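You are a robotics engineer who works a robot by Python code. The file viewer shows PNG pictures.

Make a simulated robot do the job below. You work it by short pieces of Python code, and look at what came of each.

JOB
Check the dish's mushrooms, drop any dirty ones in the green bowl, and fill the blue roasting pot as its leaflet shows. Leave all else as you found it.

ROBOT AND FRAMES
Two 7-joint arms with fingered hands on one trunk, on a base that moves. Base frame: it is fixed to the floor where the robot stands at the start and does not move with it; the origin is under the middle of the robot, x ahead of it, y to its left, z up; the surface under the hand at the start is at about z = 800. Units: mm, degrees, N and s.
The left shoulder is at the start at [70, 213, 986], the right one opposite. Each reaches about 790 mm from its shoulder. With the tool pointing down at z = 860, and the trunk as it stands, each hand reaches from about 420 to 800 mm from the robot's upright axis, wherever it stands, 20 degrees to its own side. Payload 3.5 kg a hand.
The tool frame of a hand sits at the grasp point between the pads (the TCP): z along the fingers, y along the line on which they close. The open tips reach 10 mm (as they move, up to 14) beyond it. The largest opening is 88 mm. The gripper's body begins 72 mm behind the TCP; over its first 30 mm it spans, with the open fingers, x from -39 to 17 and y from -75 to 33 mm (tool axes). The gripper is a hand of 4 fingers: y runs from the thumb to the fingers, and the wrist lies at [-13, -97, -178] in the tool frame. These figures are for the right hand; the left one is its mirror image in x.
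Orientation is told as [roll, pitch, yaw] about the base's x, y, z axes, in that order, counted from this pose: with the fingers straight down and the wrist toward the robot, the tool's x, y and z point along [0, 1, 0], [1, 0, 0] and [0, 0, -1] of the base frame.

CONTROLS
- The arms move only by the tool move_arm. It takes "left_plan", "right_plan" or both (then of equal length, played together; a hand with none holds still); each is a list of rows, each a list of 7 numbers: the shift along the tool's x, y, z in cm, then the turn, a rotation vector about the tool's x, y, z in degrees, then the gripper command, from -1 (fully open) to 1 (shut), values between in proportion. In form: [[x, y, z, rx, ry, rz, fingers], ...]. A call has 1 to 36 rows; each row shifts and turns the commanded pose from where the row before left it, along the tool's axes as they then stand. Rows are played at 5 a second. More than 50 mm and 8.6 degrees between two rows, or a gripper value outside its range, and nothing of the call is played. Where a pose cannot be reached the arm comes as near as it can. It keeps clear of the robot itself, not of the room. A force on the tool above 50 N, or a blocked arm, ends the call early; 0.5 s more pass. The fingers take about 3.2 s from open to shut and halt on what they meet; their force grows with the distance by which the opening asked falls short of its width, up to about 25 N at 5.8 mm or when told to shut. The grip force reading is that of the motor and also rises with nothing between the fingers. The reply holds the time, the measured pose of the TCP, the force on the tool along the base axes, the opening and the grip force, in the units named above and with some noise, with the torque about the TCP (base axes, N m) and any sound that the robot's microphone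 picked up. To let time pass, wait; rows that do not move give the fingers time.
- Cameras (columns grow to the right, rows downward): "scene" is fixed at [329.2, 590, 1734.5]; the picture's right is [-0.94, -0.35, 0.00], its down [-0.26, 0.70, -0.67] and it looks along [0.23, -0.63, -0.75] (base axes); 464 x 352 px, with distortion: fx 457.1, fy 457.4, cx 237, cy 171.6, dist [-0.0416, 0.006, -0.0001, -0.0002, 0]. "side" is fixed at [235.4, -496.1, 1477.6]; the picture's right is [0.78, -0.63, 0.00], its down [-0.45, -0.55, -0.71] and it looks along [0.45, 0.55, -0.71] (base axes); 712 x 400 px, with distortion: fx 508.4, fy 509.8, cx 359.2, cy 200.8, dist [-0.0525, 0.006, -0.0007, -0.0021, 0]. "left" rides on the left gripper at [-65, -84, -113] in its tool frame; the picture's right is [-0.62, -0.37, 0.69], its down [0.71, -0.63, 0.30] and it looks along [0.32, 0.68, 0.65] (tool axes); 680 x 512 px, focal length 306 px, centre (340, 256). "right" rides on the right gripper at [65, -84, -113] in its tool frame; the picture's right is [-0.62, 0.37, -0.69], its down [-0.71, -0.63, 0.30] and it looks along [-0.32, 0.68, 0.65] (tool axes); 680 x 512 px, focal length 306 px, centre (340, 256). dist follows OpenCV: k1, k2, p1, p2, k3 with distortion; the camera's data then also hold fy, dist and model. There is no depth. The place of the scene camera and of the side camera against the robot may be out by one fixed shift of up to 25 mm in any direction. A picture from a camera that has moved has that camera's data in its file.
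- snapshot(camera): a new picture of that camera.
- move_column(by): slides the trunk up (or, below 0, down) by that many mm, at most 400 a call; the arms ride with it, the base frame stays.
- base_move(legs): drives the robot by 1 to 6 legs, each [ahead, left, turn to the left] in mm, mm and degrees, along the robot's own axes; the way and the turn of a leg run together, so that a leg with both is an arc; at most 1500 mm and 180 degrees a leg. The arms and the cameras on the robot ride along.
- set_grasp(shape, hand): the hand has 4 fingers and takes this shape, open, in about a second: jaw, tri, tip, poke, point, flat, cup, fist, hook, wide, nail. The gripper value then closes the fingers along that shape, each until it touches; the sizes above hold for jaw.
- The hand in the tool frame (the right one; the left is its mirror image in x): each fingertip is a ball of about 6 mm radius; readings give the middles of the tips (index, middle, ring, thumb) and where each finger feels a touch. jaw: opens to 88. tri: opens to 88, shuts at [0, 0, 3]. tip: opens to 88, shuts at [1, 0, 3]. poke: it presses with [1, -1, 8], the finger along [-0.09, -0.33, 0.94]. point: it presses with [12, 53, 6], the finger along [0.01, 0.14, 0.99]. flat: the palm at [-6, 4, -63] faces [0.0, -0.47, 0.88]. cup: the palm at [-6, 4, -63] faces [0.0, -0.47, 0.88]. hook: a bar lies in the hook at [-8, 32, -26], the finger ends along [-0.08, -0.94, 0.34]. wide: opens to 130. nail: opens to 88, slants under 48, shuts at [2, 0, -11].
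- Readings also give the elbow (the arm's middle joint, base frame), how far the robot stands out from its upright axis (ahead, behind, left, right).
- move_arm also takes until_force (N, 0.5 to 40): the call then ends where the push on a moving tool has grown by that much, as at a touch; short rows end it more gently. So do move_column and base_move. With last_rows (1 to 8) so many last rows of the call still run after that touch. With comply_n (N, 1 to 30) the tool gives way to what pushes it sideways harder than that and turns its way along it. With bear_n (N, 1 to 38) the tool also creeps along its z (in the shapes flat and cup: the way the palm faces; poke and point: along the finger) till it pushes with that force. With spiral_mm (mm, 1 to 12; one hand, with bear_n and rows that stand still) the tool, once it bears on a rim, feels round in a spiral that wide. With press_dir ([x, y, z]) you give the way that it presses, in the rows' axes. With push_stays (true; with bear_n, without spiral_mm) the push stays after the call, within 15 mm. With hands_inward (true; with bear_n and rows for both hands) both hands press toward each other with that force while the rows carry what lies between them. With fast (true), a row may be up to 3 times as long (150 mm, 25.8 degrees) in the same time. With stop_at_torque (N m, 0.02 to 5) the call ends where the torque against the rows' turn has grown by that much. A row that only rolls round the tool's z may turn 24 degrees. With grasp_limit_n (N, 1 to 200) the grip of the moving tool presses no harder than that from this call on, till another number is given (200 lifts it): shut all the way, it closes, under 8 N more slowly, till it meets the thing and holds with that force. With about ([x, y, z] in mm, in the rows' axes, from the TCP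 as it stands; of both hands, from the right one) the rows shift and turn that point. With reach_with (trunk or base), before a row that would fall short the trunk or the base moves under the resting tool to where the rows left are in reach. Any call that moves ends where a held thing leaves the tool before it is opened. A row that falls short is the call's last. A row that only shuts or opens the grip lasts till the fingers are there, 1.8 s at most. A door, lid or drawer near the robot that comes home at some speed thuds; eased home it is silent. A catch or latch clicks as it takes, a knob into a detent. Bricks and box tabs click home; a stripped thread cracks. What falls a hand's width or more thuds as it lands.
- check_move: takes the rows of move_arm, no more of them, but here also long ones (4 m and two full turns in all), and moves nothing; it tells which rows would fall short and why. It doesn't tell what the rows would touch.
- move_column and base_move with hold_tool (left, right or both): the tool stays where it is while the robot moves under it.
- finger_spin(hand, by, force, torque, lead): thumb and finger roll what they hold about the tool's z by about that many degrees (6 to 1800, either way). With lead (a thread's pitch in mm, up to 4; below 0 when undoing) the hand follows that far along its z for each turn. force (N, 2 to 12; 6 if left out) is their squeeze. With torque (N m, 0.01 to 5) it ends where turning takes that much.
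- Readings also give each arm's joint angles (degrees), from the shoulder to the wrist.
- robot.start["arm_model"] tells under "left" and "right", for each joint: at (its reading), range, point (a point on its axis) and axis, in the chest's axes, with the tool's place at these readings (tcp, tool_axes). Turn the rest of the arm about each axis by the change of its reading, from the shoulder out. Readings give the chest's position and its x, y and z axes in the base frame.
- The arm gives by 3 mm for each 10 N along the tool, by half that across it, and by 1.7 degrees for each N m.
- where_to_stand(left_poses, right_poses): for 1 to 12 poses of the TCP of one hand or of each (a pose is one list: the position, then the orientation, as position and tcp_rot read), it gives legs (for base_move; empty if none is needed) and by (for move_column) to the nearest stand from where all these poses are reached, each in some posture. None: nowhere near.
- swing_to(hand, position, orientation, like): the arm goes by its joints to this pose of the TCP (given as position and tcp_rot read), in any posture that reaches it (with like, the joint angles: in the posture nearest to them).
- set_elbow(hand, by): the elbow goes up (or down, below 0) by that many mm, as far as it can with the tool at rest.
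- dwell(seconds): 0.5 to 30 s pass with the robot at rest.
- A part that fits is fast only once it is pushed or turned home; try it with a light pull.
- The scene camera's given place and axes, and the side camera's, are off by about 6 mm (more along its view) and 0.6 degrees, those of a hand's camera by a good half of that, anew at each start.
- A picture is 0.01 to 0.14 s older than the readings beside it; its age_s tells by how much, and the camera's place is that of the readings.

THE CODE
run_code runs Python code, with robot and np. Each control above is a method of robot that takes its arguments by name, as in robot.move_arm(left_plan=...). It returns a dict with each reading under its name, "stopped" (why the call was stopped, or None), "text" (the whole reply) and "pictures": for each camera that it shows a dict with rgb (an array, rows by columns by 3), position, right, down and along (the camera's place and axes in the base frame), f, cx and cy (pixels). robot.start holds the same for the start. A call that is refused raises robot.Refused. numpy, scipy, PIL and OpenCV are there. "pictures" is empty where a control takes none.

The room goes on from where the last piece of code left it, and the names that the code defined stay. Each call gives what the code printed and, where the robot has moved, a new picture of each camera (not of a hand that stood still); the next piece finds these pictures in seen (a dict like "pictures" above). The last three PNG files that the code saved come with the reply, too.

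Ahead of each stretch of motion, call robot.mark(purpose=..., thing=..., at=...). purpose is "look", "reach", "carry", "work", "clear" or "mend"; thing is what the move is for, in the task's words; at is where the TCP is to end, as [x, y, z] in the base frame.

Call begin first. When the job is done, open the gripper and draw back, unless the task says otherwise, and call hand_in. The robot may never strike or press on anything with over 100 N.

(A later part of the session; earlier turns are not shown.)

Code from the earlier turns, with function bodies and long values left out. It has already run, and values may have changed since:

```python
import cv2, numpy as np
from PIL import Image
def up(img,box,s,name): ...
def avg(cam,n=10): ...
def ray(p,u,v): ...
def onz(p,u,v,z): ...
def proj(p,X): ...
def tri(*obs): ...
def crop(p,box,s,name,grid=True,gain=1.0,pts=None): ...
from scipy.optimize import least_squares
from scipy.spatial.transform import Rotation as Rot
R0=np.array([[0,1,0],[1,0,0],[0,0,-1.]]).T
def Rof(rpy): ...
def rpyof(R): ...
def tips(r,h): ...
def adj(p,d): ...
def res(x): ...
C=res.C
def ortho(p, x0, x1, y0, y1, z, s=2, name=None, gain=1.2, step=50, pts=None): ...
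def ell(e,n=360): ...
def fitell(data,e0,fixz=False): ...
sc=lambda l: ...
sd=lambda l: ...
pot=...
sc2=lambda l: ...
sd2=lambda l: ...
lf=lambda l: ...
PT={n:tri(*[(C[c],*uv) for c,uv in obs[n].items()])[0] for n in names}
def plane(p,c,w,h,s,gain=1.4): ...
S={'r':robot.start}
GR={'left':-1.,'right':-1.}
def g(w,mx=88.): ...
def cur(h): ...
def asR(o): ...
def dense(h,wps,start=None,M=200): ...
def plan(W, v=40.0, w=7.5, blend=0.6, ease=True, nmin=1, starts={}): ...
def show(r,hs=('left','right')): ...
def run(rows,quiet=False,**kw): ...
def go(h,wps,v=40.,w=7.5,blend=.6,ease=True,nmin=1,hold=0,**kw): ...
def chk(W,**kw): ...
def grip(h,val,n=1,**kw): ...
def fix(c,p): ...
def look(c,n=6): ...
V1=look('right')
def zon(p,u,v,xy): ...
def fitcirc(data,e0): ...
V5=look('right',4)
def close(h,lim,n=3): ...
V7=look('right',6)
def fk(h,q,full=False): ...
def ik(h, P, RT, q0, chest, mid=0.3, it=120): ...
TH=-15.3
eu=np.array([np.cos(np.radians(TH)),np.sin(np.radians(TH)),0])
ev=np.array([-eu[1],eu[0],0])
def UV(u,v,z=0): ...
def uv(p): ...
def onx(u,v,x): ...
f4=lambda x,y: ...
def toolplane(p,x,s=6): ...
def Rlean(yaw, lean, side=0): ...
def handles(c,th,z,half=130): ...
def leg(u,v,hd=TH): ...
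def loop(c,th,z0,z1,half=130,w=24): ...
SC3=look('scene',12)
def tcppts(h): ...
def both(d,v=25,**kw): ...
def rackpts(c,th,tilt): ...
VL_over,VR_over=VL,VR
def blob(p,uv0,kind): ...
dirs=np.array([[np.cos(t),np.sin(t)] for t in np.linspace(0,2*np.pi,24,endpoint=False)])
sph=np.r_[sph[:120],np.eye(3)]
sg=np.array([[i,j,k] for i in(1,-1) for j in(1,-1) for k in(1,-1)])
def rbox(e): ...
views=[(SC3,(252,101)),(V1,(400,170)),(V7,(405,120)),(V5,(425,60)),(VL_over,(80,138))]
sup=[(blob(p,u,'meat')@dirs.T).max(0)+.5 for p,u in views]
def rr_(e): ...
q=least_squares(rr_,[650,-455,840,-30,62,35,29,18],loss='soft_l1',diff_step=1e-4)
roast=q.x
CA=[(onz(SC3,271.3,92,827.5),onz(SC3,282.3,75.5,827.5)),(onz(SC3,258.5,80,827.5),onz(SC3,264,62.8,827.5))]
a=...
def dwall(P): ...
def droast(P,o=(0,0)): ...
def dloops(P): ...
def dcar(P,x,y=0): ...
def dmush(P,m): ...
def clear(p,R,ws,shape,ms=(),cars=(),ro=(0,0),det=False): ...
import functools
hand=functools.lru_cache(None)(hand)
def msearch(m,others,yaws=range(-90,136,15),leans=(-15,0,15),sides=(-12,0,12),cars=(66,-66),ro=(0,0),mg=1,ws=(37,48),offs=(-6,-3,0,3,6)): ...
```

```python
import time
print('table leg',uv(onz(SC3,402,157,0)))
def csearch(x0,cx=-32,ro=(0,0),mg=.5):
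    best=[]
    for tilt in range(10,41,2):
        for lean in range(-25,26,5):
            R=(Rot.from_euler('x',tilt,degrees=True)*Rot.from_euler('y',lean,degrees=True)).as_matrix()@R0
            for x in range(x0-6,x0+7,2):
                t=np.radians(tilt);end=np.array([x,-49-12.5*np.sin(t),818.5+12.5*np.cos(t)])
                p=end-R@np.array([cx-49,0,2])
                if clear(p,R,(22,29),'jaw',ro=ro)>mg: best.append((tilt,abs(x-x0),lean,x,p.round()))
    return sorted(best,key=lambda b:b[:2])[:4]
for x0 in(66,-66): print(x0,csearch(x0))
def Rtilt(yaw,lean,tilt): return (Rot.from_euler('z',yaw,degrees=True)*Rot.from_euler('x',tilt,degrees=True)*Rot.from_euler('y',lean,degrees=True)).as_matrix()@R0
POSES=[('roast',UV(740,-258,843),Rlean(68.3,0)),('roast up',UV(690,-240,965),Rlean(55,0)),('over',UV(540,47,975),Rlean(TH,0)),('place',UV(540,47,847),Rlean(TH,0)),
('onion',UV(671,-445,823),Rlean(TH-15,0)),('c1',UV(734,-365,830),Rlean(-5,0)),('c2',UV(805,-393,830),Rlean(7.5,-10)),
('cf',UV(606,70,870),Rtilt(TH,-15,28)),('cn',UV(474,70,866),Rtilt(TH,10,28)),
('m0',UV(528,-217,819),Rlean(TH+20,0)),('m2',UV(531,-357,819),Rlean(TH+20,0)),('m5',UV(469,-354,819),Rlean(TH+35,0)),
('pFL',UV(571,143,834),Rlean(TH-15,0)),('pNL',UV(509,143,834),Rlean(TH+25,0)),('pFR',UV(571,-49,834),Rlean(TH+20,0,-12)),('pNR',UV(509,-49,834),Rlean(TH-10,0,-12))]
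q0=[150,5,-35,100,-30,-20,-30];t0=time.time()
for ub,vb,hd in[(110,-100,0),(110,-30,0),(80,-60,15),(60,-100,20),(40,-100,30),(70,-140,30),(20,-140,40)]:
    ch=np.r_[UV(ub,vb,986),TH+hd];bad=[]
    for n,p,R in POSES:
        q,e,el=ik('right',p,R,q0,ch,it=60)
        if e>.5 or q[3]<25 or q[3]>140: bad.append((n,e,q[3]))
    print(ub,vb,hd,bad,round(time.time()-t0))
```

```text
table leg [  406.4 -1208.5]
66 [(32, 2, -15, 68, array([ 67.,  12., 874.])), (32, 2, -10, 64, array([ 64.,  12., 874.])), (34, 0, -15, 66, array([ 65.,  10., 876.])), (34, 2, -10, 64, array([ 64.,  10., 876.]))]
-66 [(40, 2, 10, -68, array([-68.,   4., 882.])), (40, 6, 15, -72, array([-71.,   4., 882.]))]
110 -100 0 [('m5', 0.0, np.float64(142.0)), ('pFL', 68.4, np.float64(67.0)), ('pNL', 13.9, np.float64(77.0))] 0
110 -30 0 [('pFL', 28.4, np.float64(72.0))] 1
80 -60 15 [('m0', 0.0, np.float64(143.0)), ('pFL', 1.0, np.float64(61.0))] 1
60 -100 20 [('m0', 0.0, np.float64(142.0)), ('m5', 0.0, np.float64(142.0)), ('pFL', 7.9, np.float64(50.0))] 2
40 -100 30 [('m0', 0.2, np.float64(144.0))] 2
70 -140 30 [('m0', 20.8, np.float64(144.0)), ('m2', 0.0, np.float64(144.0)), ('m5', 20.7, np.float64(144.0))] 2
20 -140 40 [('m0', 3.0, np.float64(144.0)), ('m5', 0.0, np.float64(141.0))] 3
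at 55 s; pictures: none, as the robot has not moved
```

```python
res_=[]
for ub in(60,80,100):
  for vb in(-80,-55,-30,-5):
    for hd in(5,10,15,20,25):
        ch=np.r_[UV(ub,vb,986),TH+hd];Q=[];E=0
        for n,p,R in POSES:
            q,e,el=ik('right',p,R,q0,ch,it=60);Q.append(q);E=max(E,e)
            if E>.5:break
        if E<=.5: Q=np.array(Q);res_.append((min(Q[:,3].min()-25,(143-Q[:,3].max())*2),ub,vb,hd,Q[:,3].tolist(),Q[:,1].min()))
for x in sorted(res_,reverse=True)[:8]:print(x)
print(robot.where_to_stand(right_poses=[[*map(float,p),*map(float,rpyof(R))] for n,p,R in POSES if n in('roast','roast up','over','place','onion','c2','cf','m0','m5','pFL','pNL','pNR')])['text'])
```

```text
(np.float64(4.0), 80, -5, 15, [33.0, 61.0, 111.0, 122.0, 93.0, 79.0, 42.0, 125.0, 137.0, 141.0, 124.0, 129.0, 88.0, 115.0, 130.0, 133.0], np.float64(-20.0))
(np.float64(4.0), 60, -30, 20, [33.0, 61.0, 109.0, 119.0, 94.0, 80.0, 45.0, 122.0, 135.0, 141.0, 125.0, 130.0, 84.0, 112.0, 127.0, 130.0], np.float64(-20.0))
(np.float64(3.0), 60, -55, 15, [28.0, 58.0, 100.0, 109.0, 96.0, 79.0, 45.0, 114.0, 127.0, 139.0, 127.0, 134.0, 58.0, 101.0, 120.0, 121.0], np.float64(-23.0))
(np.float64(2.0), 100, -5, 10, [35.0, 64.0, 110.0, 120.0, 96.0, 82.0, 47.0, 124.0, 137.0, 142.0, 126.0, 131.0, 84.0, 113.0, 129.0, 132.0], np.float64(-22.0))
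(np.float64(2.0), 80, -30, 15, [36.0, 64.0, 107.0, 117.0, 97.0, 83.0, 50.0, 121.0, 134.0, 142.0, 128.0, 133.0, 79.0, 110.0, 127.0, 129.0], np.float64(-22.0))
(np.float64(2.0), 80, -30, 10, [27.0, 58.0, 103.0, 112.0, 94.0, 79.0, 43.0, 117.0, 130.0, 139.0, 126.0, 132.0, 64.0, 105.0, 122.0, 124.0], np.float64(-23.0))
(np.float64(2.0), 60, -55, 20, [36.0, 64.0, 105.0, 114.0, 98.0, 83.0, 52.0, 119.0, 131.0, 142.0, 129.0, 135.0, 74.0, 106.0, 124.0, 126.0], np.float64(-22.0))
(np.float64(2.0), 60, -80, 20, [38.0, 66.0, 100.0, 109.0, 101.0, 86.0, 57.0, 114.0, 127.0, 142.0, 132.0, 139.0, 58.0, 100.0, 121.0, 121.0], np.float64(-23.0))
legs: [[75.0, -75.0, 0.0], [0.0, 0.0, 30.0]]
by: 200.0
at 55 s; pictures: scene, side
```

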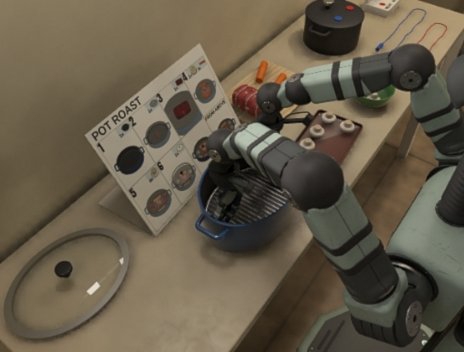

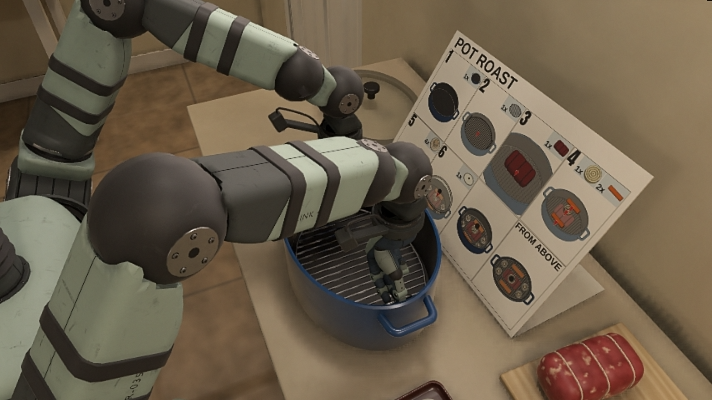

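```python
x,y,hd=S['r']['robot x, y, heading'];B2=UV(82,-35);H2=TH+20
def rel2now(p,R,rel=False):
    Rb=Rot.from_euler('z',hd,degrees=True).as_matrix();R2=Rot.from_euler('z',H2,degrees=True).as_matrix()
    if not rel: p=R2.T@(np.array(p,float)-B2);R=R2.T@R
    return Rb@np.array(p,float)+[x,y,0],Rb@R
pr,Rr_=rel2now([635,-450,940],Rlean(68.3,0));pl,Rl_=rel2now([430,400,990],Rlean(-20,0),True)
pR,RR=cur('right');pL,RL=cur('left')
W={'right':[(pR+10*ev+[0,0,14],RR,g(14)),(pR+10*ev+[0,0,70],RR,g(14)),(pR-60*ev+15*eu+[0,0,85],Rlean(70,26),g(40)),(pr,Rr_,-1)],
   'left':[(pL-10*ev+[0,0,14],RL,g(14)),(pL-10*ev+[0,0,70],RL,g(14)),(pL+60*ev+[0,0,90],Rlean(-92,28),g(25)),(pl,Rl_,g(56))]}
t=chk(W,v=36,blend=.35)
if 'every row' in t:
    robot.mark(purpose='reach',thing='roast',at=[645,-444,843])
    r=run(plan(W,v=36,blend=.35))
    if not r['stopped']:
        r=robot.base_move(legs=[leg(82,-35,H2)]);S['r']=r
        r=robot.set_grasp(shape='jaw',hand='right');S['r']=r;GR['right']=-1;show(r)
        V8=look('right',5);SC=look('scene',8);SD=look('side',5)
        crop(V8,(0,0,680,512),2,'a.png',grid=False,gain=1.3,pts=rbox(roast)[::6]);crop(SC,(180,120,330,260),7,'b.png',gain=1.4,grid=False,pts=ell(pot,40))
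```

```text
15 rows: every row is in reach
left fingertips at the last pose, as now bent (base frame): [[594.0, 238.0, 986.0], [603.0, 250.0, 987.0], [596.0, 272.0, 1037.0], [572.0, 264.0, 987.0]]
right fingertips at the last pose, as now bent (base frame): [[448.0, -570.0, 936.0], [458.0, -581.0, 937.0], [456.0, -603.0, 987.0], [433.0, -598.0, 937.0]]
t 59.0 stopped: None | base [61.6, -10.6, -16.5] chest z 986.6
right [443.5, -584.8, 939.0] [0.2, -0.1, 47.1] F [0.0, 1.1, 0.0] T [0.01, 0.01, 0.0] w 76.4 gf 0.0 
  tips [[8.4, 44.0, 3.2], [-6.7, 43.5, 2.8], [-20.9, -5.7, -47.1], [0.2, -44.0, 2.6]] q [141.9, 44.2, 3.3, 55.3, -8.2, -79.8, -83.3]
left [587.7, 251.2, 989.8] [0.1, 0.3, -36.2] F [-0.6, -0.2, 0.0] T [-0.04, 0.0, -0.01] w 55.8 gf 0.1 
  tips [[-9.2, 32.4, 2.5], [7.0, 33.8, 3.3], [20.5, -5.9, -47.0], [1.2, -35.3, 2.9]] q [169.7, 70.9, 46.4, 97.1, 83.0, -23.7, -83.5]
   left joints allow a turn about the tool's z of : [130.0, 0.0]
   right joints allow a turn about the tool's z of : [170.0, -10.0]
t 61.5 stopped: None | base [68.9, -57.1, 4.8] chest z 986.3
left [463.7, 378.5, 989.4] [0.2, 0.3, -15.2] F [0.2, 0.0, 0.3] T [0.03, 0.03, -0.02] w 56.2 gf 0.0 
  tips [[-9.2, 32.4, 2.5], [7.0, 33.8, 3.3], [20.5, -5.9, -47.0], [0.3, -35.1, 3.0]] q [169.7, 70.8, 46.3, 97.1, 82.9, -23.8, -83.5]
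right [633.0, -452.8, 938.7] [0.2, 0.0, 68.3] F [-0.7, 0.0, -0.2] T [0.03, 0.0, 0.0] w 86.7 gf 0.0 
  tips [[5.8, 48.4, 2.0], [-8.9, 49.9, 3.0], [-23.0, 41.5, 1.7], [0.0, -49.8, 1.4]] q [141.8, 44.1, 3.4, 55.2, -8.2, -79.8, -83.3]
at 62 s; pictures: scene, right, left, side, a.png, b.png
```

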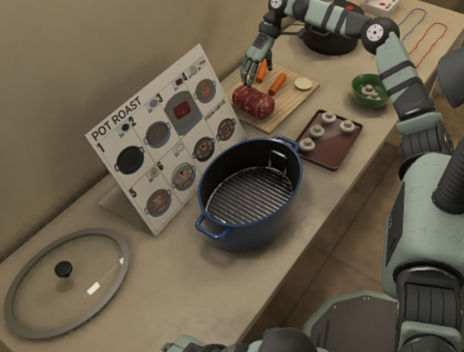

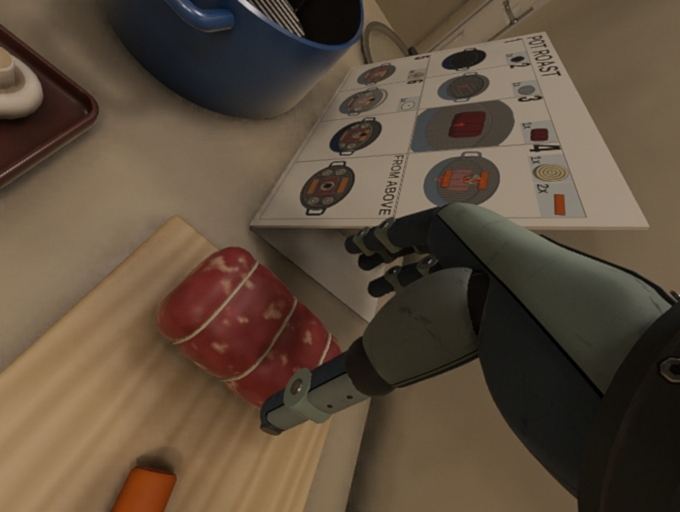

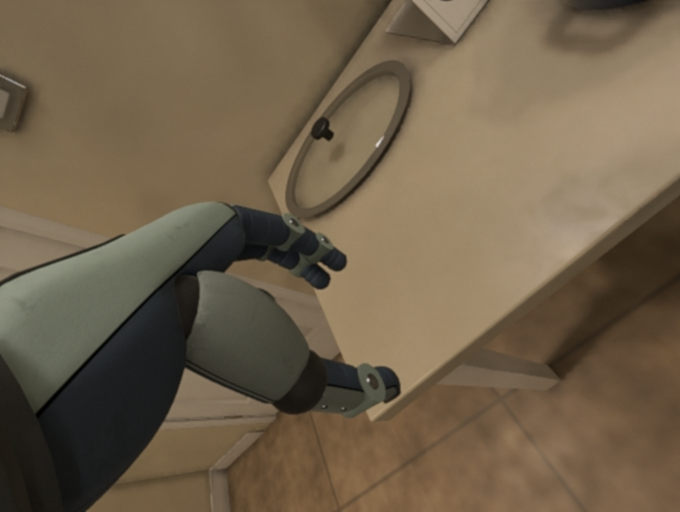

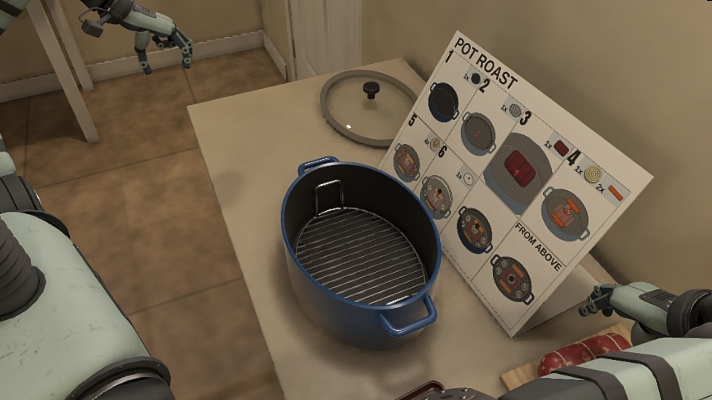

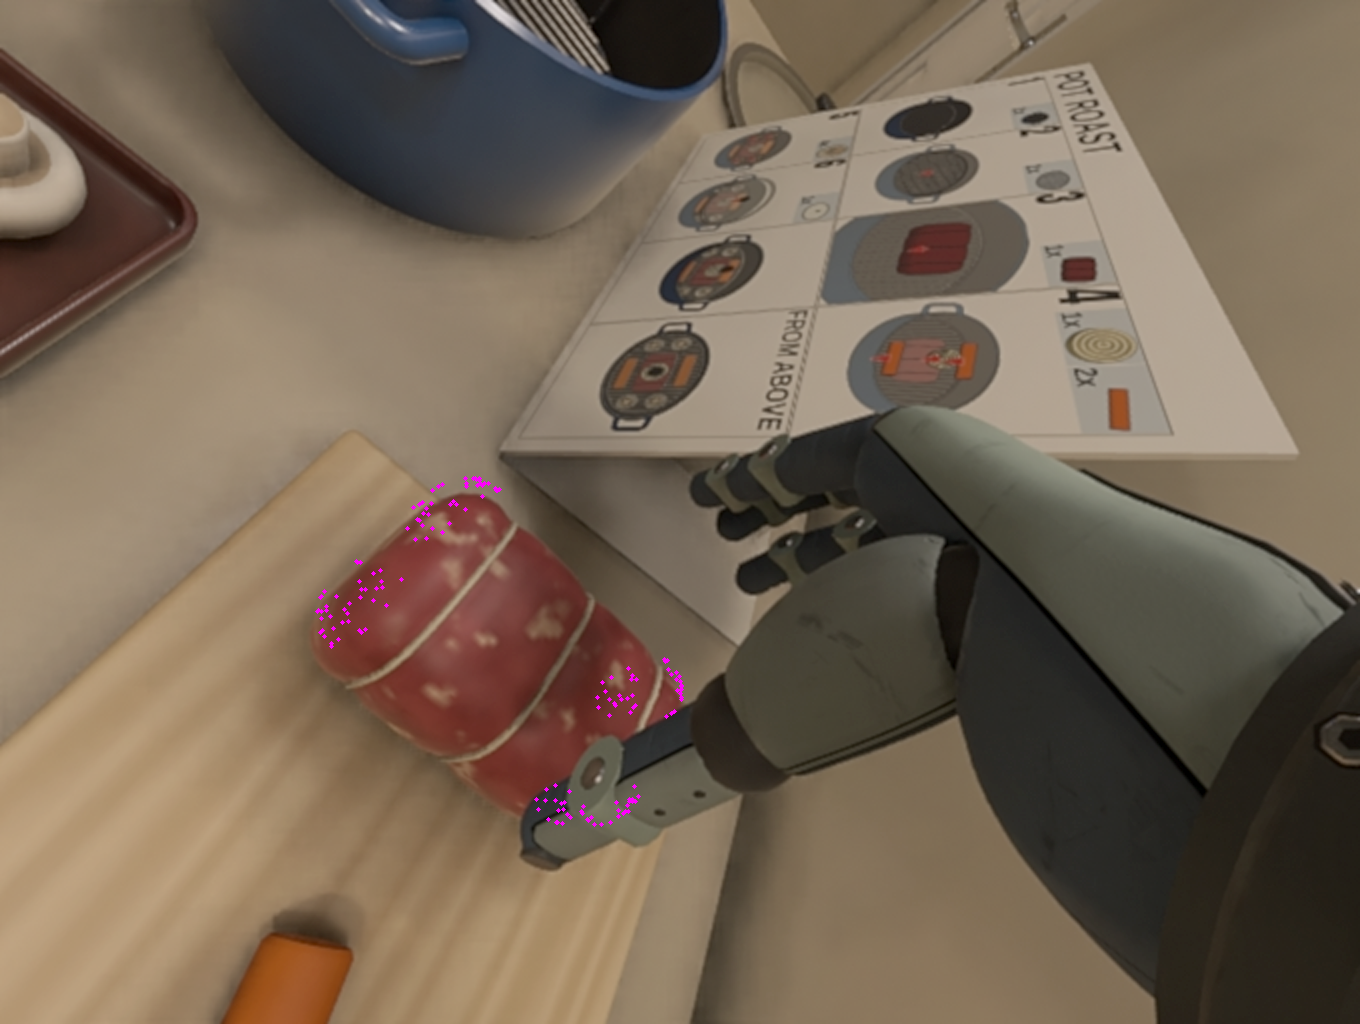

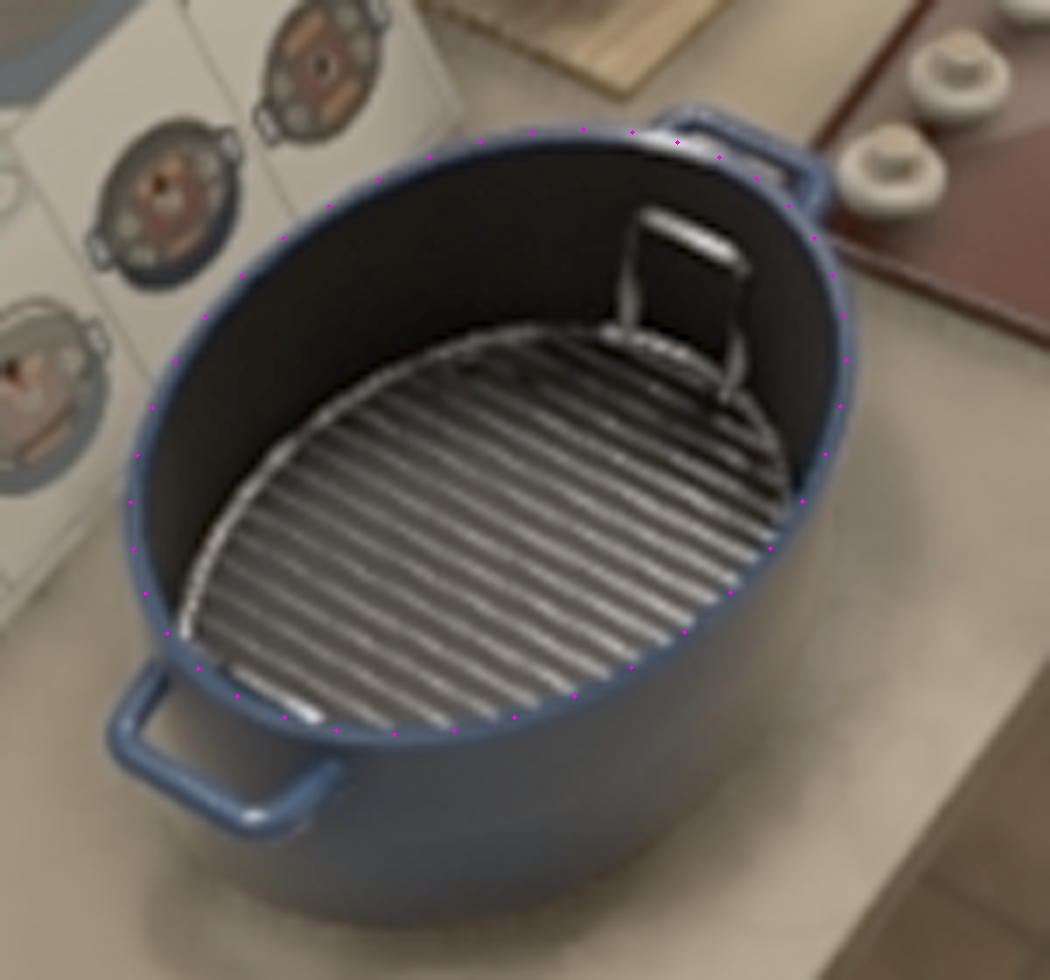

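```python
for n,u_ in[('lBR',(250.5,224.5)),('board',(176.7,215.3)),('fa_knob',(327.5,185.5)),('lTR',(648.5,227))]: print(n,(onz(V8,*u_,PT[n][2])-PT[n]).round(1) if n!='lTR' else '',(proj(V8,PT[n])[0]-u_).round(1))
print('board',tri((V8,176.7,215.3),(SC3,268.6,131.5),(C['right'],313,302.5),(V7,340,79.5)))
tt,pp=np.meshgrid(np.linspace(-np.pi/2,np.pi/2,25),np.linspace(0,2*np.pi,48,endpoint=False));U=np.c_[np.cos(tt).ravel()*np.cos(pp).ravel(),np.cos(tt).ravel()*np.sin(pp).ravel(),np.sin(tt).ravel()]
def supel(e):
    x,y,z,th,a,b,c,n=e;P=U/(np.abs(U)**n).sum(1,keepdims=True)**(1/n)*[a,b,c]
    return Rot.from_euler('z',th,degrees=True).apply(P)+[x,y,z]
def blob2(p,uv0):
    im=p['rgb'].astype(float)+1;R_,G_,B_=im[...,0],im[...,1],im[...,2]
    m=((R_-G_)/(R_-B_+1e-3)>.72)&(R_/G_>1.45)&((G_/B_<1.8)|(R_<70))
    m=cv2.morphologyEx(m.astype(np.uint8),cv2.MORPH_CLOSE,np.ones((5,5),np.uint8))
    hull=cv2.convexHull(proj(p,supel([644,-448,845,-22,72,42,36,4])).astype(np.int32));k=np.zeros_like(m);cv2.fillConvexPoly(k,hull,1)
    ys,xs=np.nonzero(m*k);return np.c_[xs,ys].astype(float)
views2=views+[(V8,(250,320))];sup=[(blob2(p,u)@dirs.T).max(0)+.5 for p,u in views2]
wt=np.ones((len(views2),24));wt[-1,0:8]=0;wt[-1,23]=0;wt[-1]*=2
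def rr_(e): return (np.array([((proj(p,supel(e))@dirs.T).max(0)-s_) for (p,u),s_ in zip(views2,sup)])*wt).ravel()
q=least_squares(rr_,[645,-447,845,-22,63,35,30,4],loss='soft_l1',diff_step=1e-4);roast=q.x;print(roast.round(1),np.abs(q.fun).reshape(len(views2),-1).mean(1).round(1))
crop(V8,(120,200,400,460),4,'a.png',grid=False,gain=1.3,pts=supel(roast))
chk({'right':[([641,-447,843],Rlean(68,0)),([635,-445,920],Rlean(68,0)),([590,-340,972],Rlean(45,0)),([534,-95,972],Rlean(-14.7,0)),([534,-95,847],Rlean(-14.7,0))]})
```

```text
lBR [-0.1 -2.2  0. ] [ 0.7 -1.7]
board [-0.2 -3.1  0. ] [ 1.8 -2.9]
fa_knob [-0.2 -3.9  0. ] [ 0.7 -2.7]
lTR  [-2.1 -4.2]
board (array([ 569.4, -368.3,  811.5]), [2.4, 1.4, 1.1, 2.1])
[ 645.5 -447.4  845.7  -19.9   60.9   34.8   28.9    5.7] [0.5 2.4 1.8 1.4 0.9 1.8]
21 rows: every row is in reach
right fingertips at the last pose, as now bent (base frame): [[583.0, -102.0, 846.0], [580.0, -115.0, 845.0], [569.0, -127.0, 846.0], [486.0, -81.0, 847.0]]
at 62 s; pictures: scene, side, a.png
```

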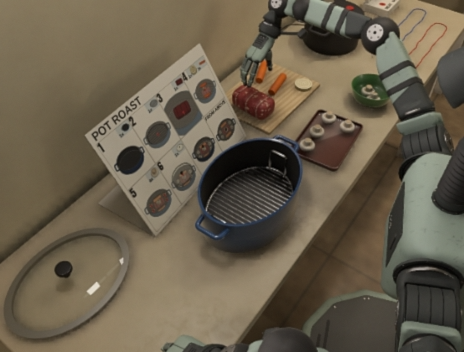

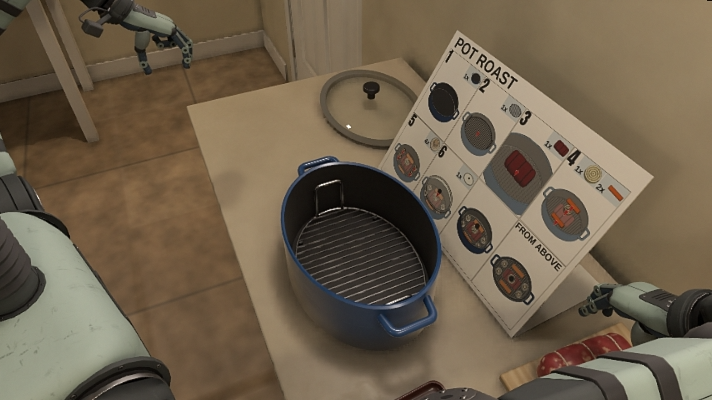

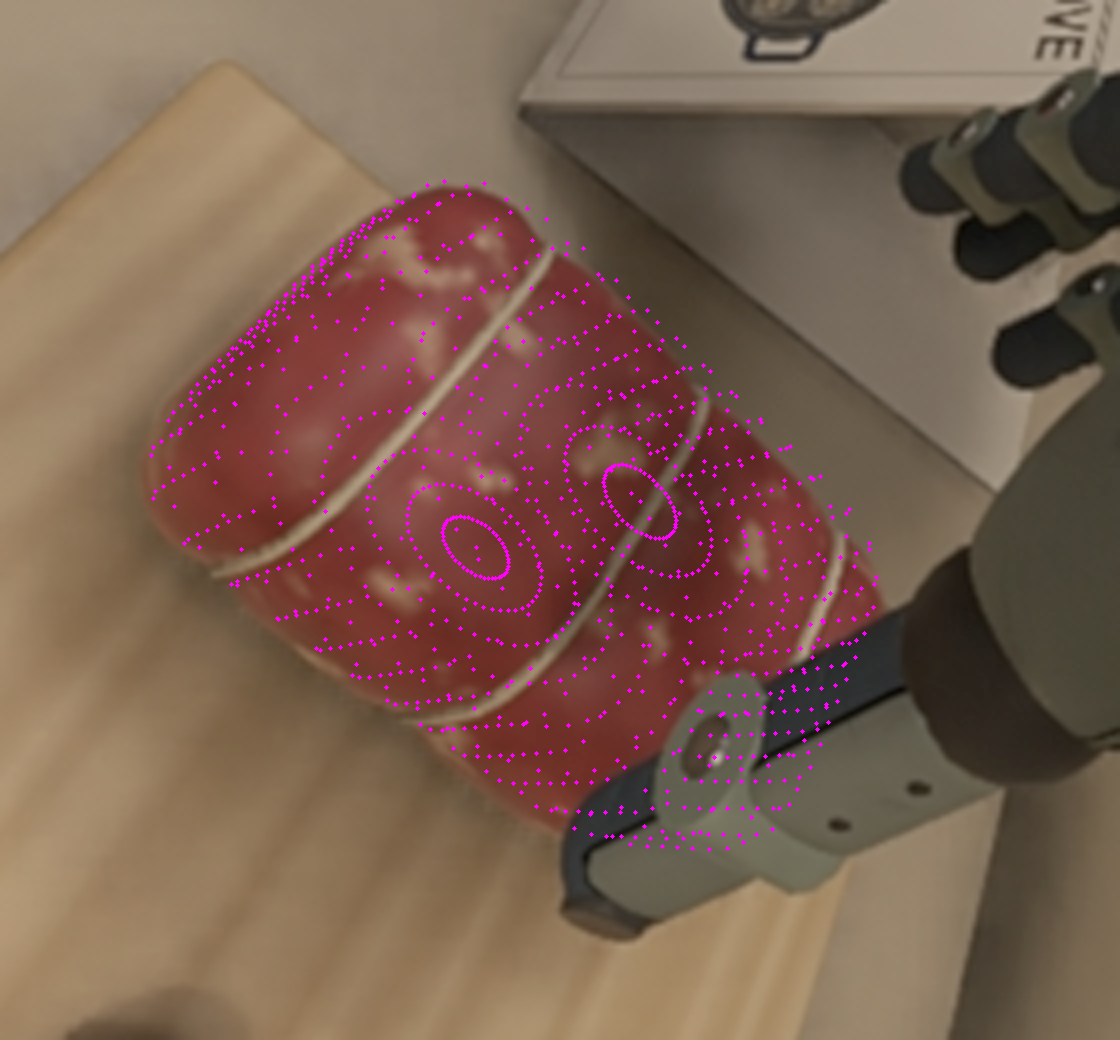

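```python
r=go('right',[([642,-448.5,895],Rlean(69.5,0),-1),([642,-448.5,843],Rlean(69.5,0),-1)],v=20)
if not r['stopped'] and abs(r['right_ft_force'][2])<4: r=close('right',20,2)
V=look('right',3);crop(V,(150,120,520,480),3,'a.png',grid=False,gain=1.4)
```

```text
t 63.3 stopped: None | base [68.9, -57.1, 4.8] chest z 986.3
right [642.1, -447.9, 844.0] [-0.1, -0.3, 69.6] F [0.2, 0.9, 0.8] T [0.01, -0.02, 0.0] w 86.7 gf 0.0 
  tips [[5.2, 50.1, 2.1], [-8.9, 49.9, 3.0], [-23.6, 50.1, 0.0], [0.0, -49.8, 1.4]] q [131.9, 46.6, 4.2, 59.0, -12.7, -69.7, -87.0]
   right_touch : [[6.9, 35.2, -20.7], None, None, None]
   right joints allow a turn about the tool's z of : [180.0, -30.0]
t 65.0 stopped: None | base [68.9, -57.1, 4.8] chest z 987.7
right [642.3, -447.8, 843.5] [-0.1, -0.1, 69.6] F [0.8, 2.5, -0.2] T [-0.01, 0.06, -0.02] w 71.5 gf 20.4 
  tips [[5.7, 42.6, 4.3], [-9.1, 41.4, 2.4], [-23.4, 41.1, 0.2], [-0.4, -38.7, 3.2]] q [131.7, 46.4, 4.2, 58.8, -12.7, -69.8, -87.0]
   left_mean force : [-0.14, -0.12, -0.01]
   right_mean force : [0.46, 1.53, 0.39]
   right_touch : [[5.6, 35.6, -19.0], [-9.4, 36.0, 3.3], [-23.5, 37.3, 0.3], [0.8, -35.3, 0.0]]
   right joints allow a turn about the tool's z of : [180.0, -30.0]
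at 65 s; pictures: scene, right, side, a.png
```

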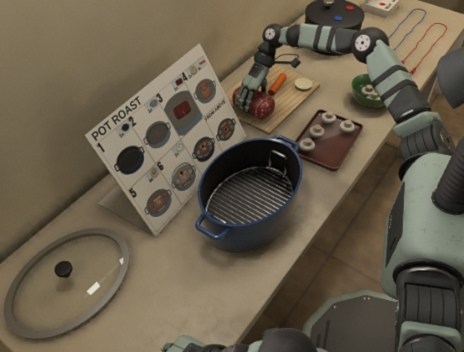

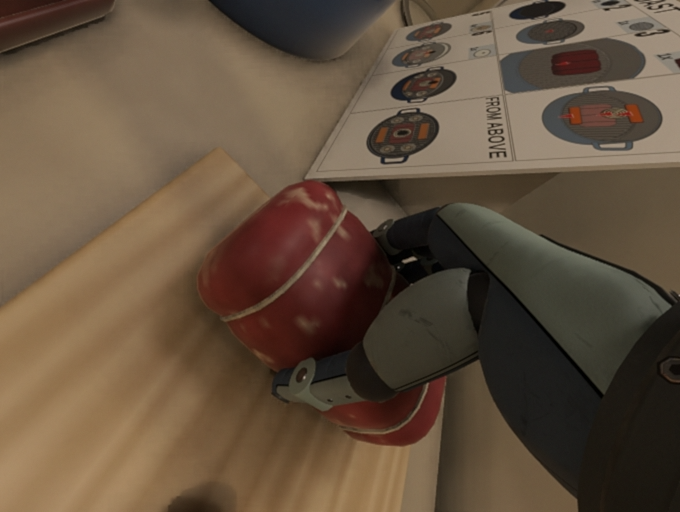

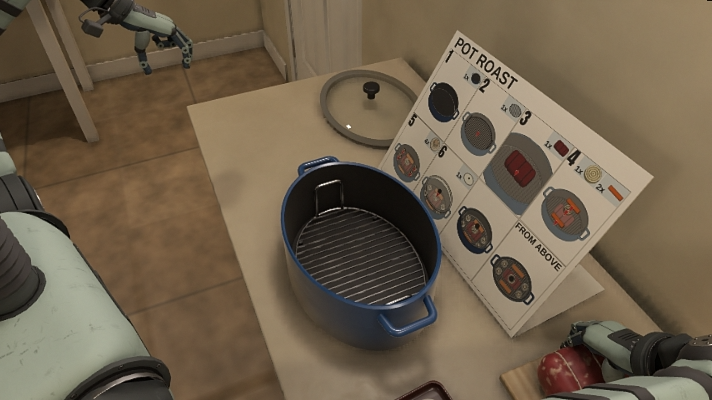

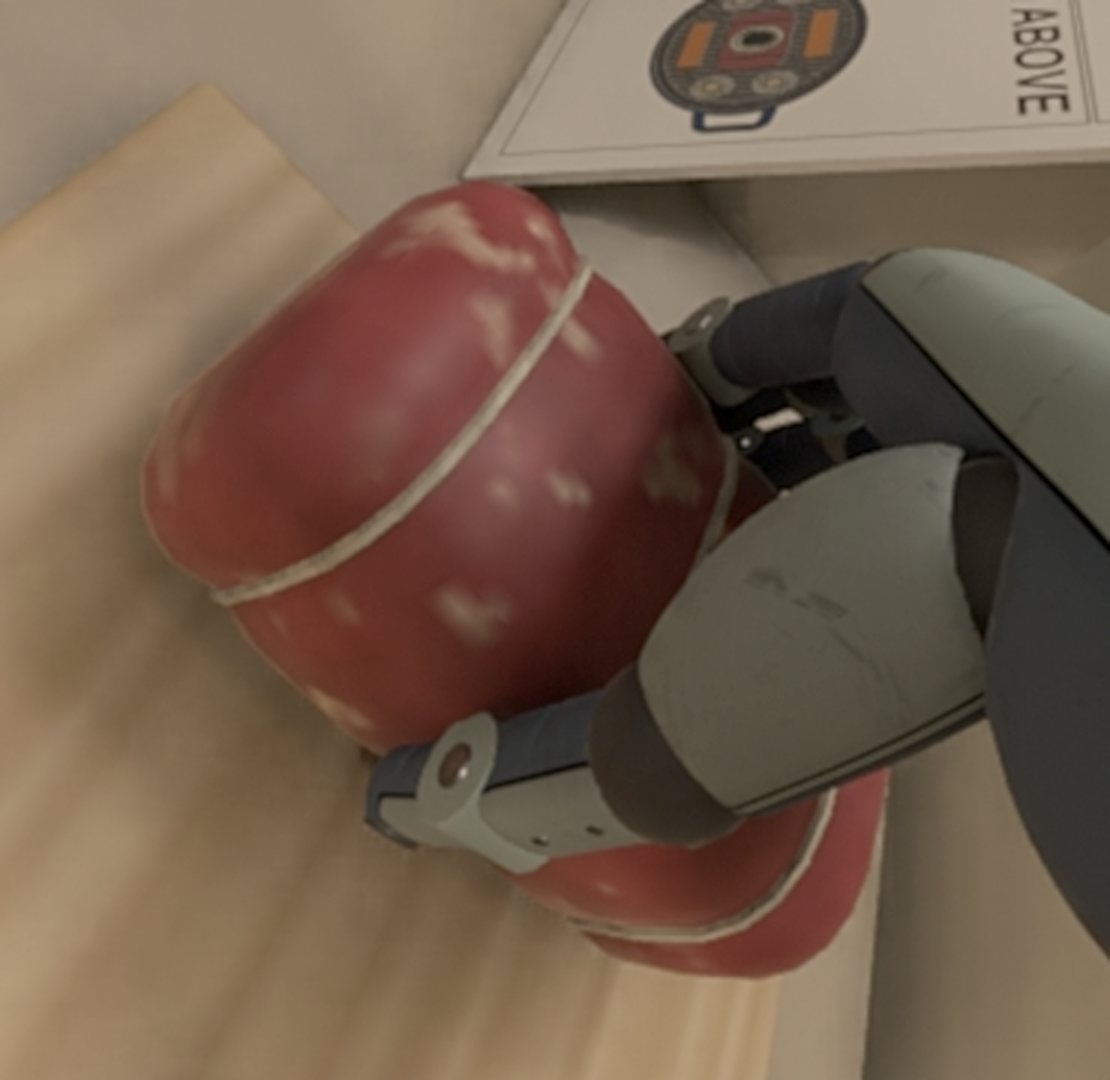

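```python
robot.mark(purpose='carry',thing='roast',at=[534,-96,849])
r=go('right',[([640,-448,900],Rlean(69,0),1),([610,-430,965],Rlean(60,0)),([555,-300,975],Rlean(30,0)),([534,-110,972],Rlean(-14.7,0)),([534,-96,950],Rlean(-14.7,0))],v=30,w=6.5)
V9=look('right',4);SC=look('scene',5);SD=look('side',5)
p,R=cur('right');e=np.r_[p+R@[-3,0.5,1],rpyof(R)[2]+90,roast[4:]];pts=np.r_[supel(e)[::5],ell(pot,60)]
crop(V9,(0,0,680,512),2,'a.png',grid=False,gain=1.4,pts=pts);crop(SC,(180,110,330,260),6,'b.png',gain=1.4,grid=False,pts=pts)
```

```text
t 70.5 stopped: None | base [68.9, -57.1, 4.8] chest z 986.3
right [534.2, -96.6, 949.4] [-0.2, -0.1, -15.1] F [0.0, 0.1, -5.7] T [0.02, -0.01, 0.02] w 72.4 gf 19.7 
  tips [[5.7, 42.6, 4.3], [-8.6, 40.7, 4.0], [-23.3, 40.8, 1.2], [0.2, -38.6, 3.4]] q [152.0, 10.4, 60.8, 112.1, 70.6, -17.1, 21.8]
   right_touch : [[5.5, 34.4, -18.3], [-9.0, 36.8, 3.8], [-22.8, 37.2, -0.3], [0.0, -34.8, -0.5]]
   right joints allow a turn about the tool's z of : [50.0, -240.0]
at 70 s; pictures: scene, right, side, a.png, b.png
```

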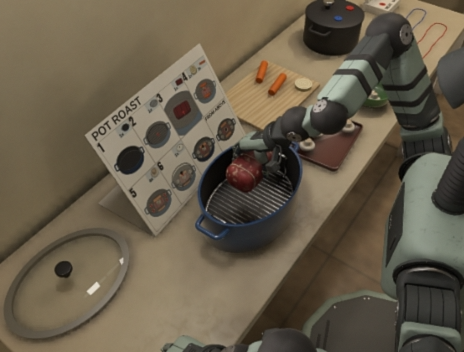

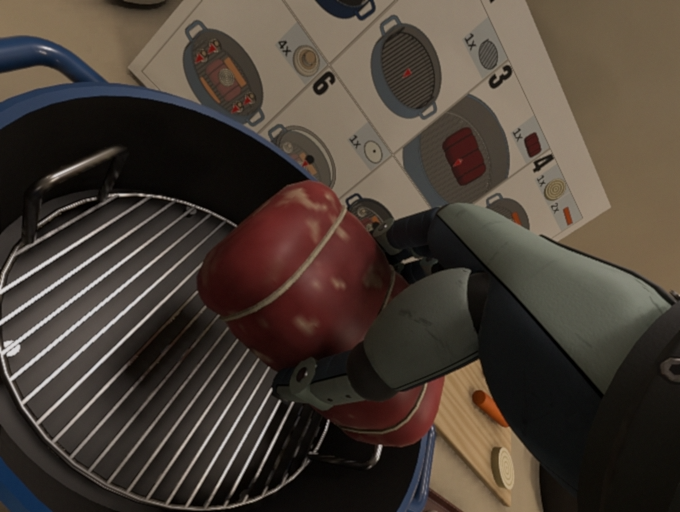

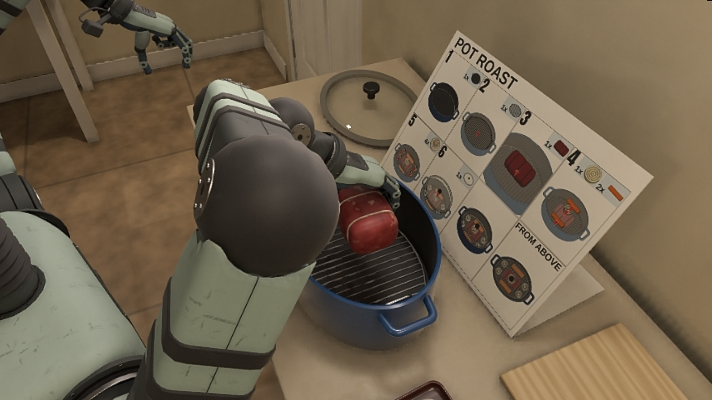

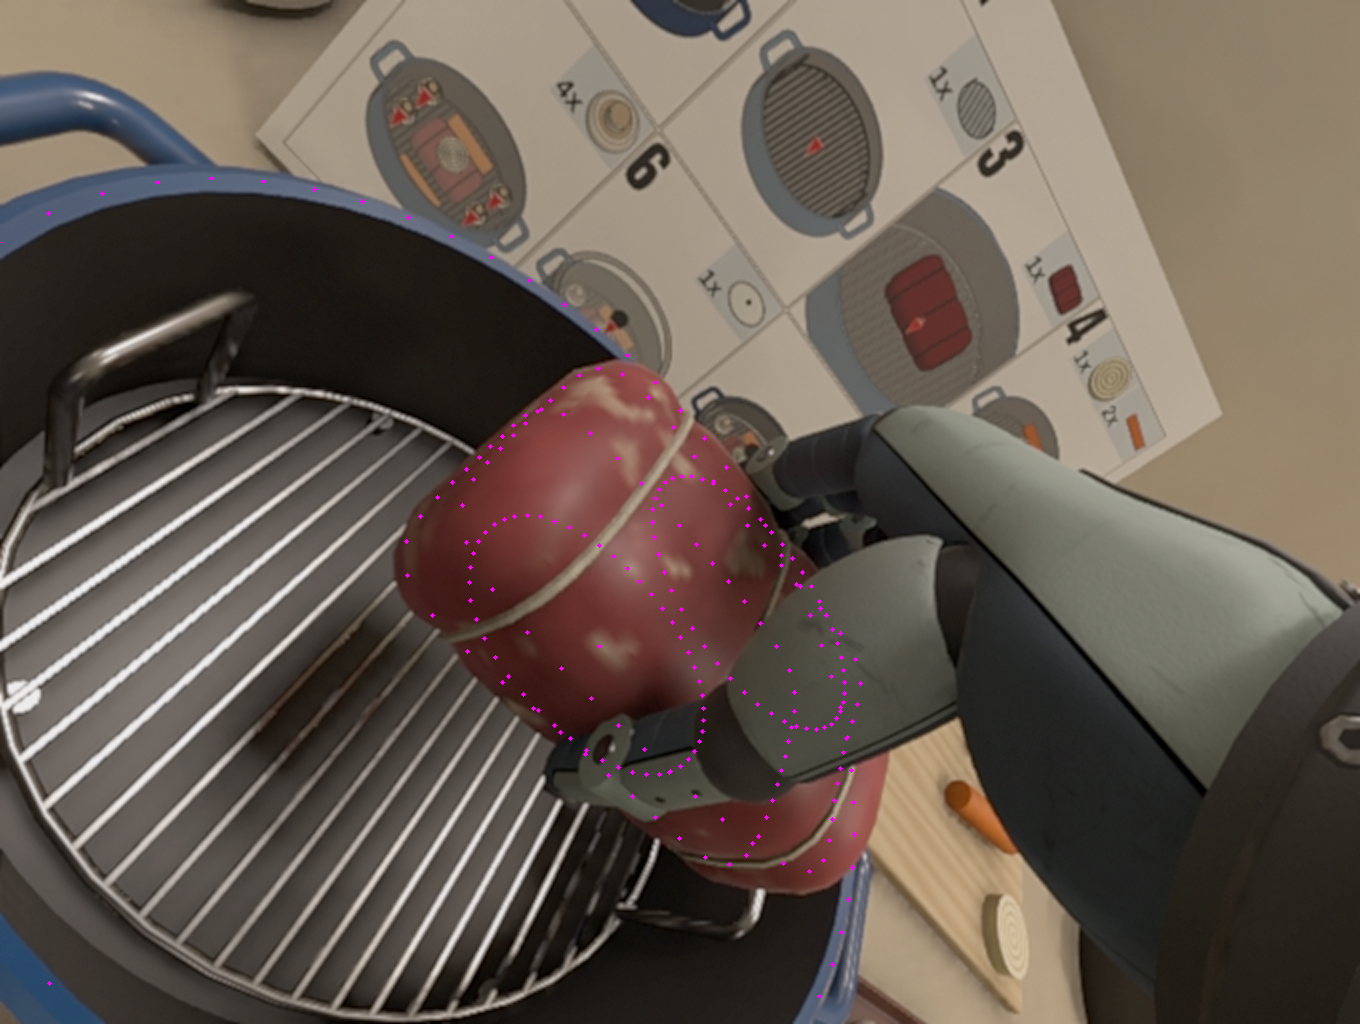

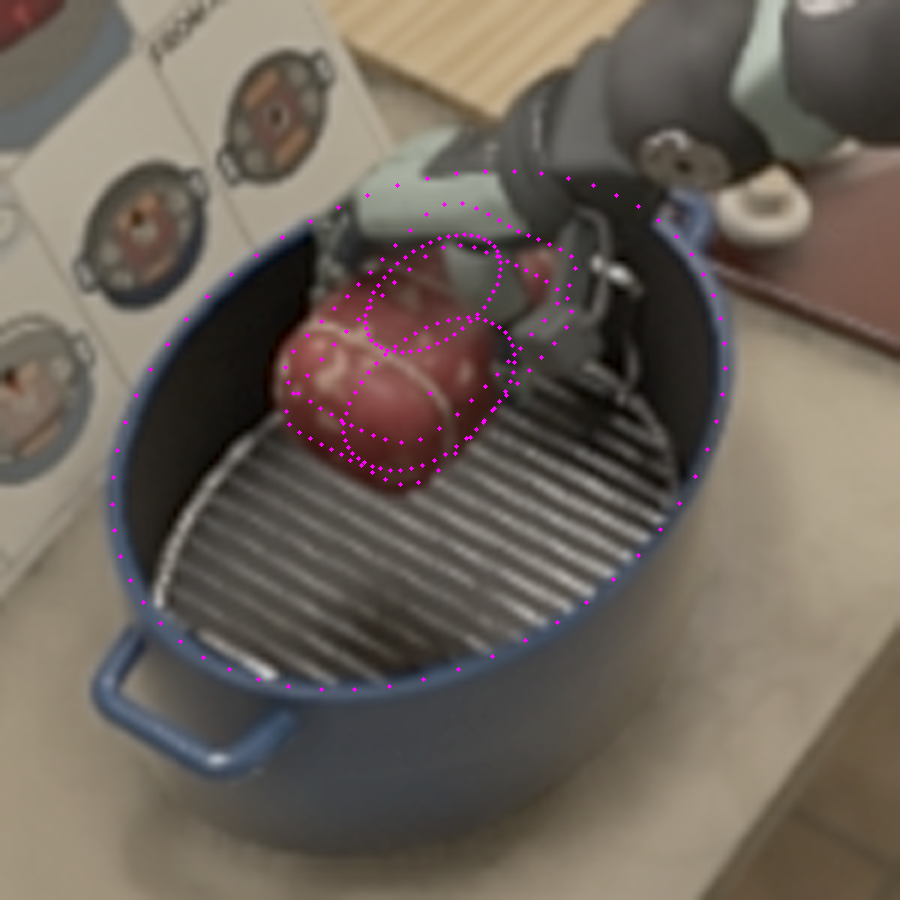

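```python
r=go('right',[([534,-95,860],Rlean(-14.7,0),1)],v=22,quiet=True)
r=go('right',[([534,-95,844],Rlean(-14.7,0),1)],v=4,ease=False,until_force=4)
V=look('right',3);crop(V,(0,0,680,512),2,'a.png',grid=False,gain=1.5,pts=ell(pot,60))
```

```text
t 73.8 stopped: stopped in row 5 (right hand): the force on the tool changed by as much as was asked; the commanded pose now lies on the row's line, as far along as the tool got | base [68.9, -57.1, 4.8] chest z 986.2
right [533.0, -93.2, 848.4] [-0.2, 0.2, -14.2] F [0.6, -0.2, -4.2] T [0.02, -0.01, 0.03] w 71.6 gf 19.5 
  tips [[5.7, 42.6, 4.3], [-8.6, 40.7, 4.0], [-23.0, 40.6, 0.1], [0.3, -37.9, 3.3]] q [141.1, 6.5, 56.1, 119.7, 65.5, -2.4, 33.2]
   right_touch : [[5.6, 35.4, -17.3], [-9.1, 36.5, 2.8], [-22.7, 36.8, 0.1], [0.5, -35.7, 0.3]]
   right joints allow a turn about the tool's z of : [60.0, -220.0]
   stopped in row 5 (right hand) : the force on the tool changed by as much as was asked; the commanded pose now lies on the row's line, as far along as the tool got
at 74 s; pictures: scene, right, side, a.png
```

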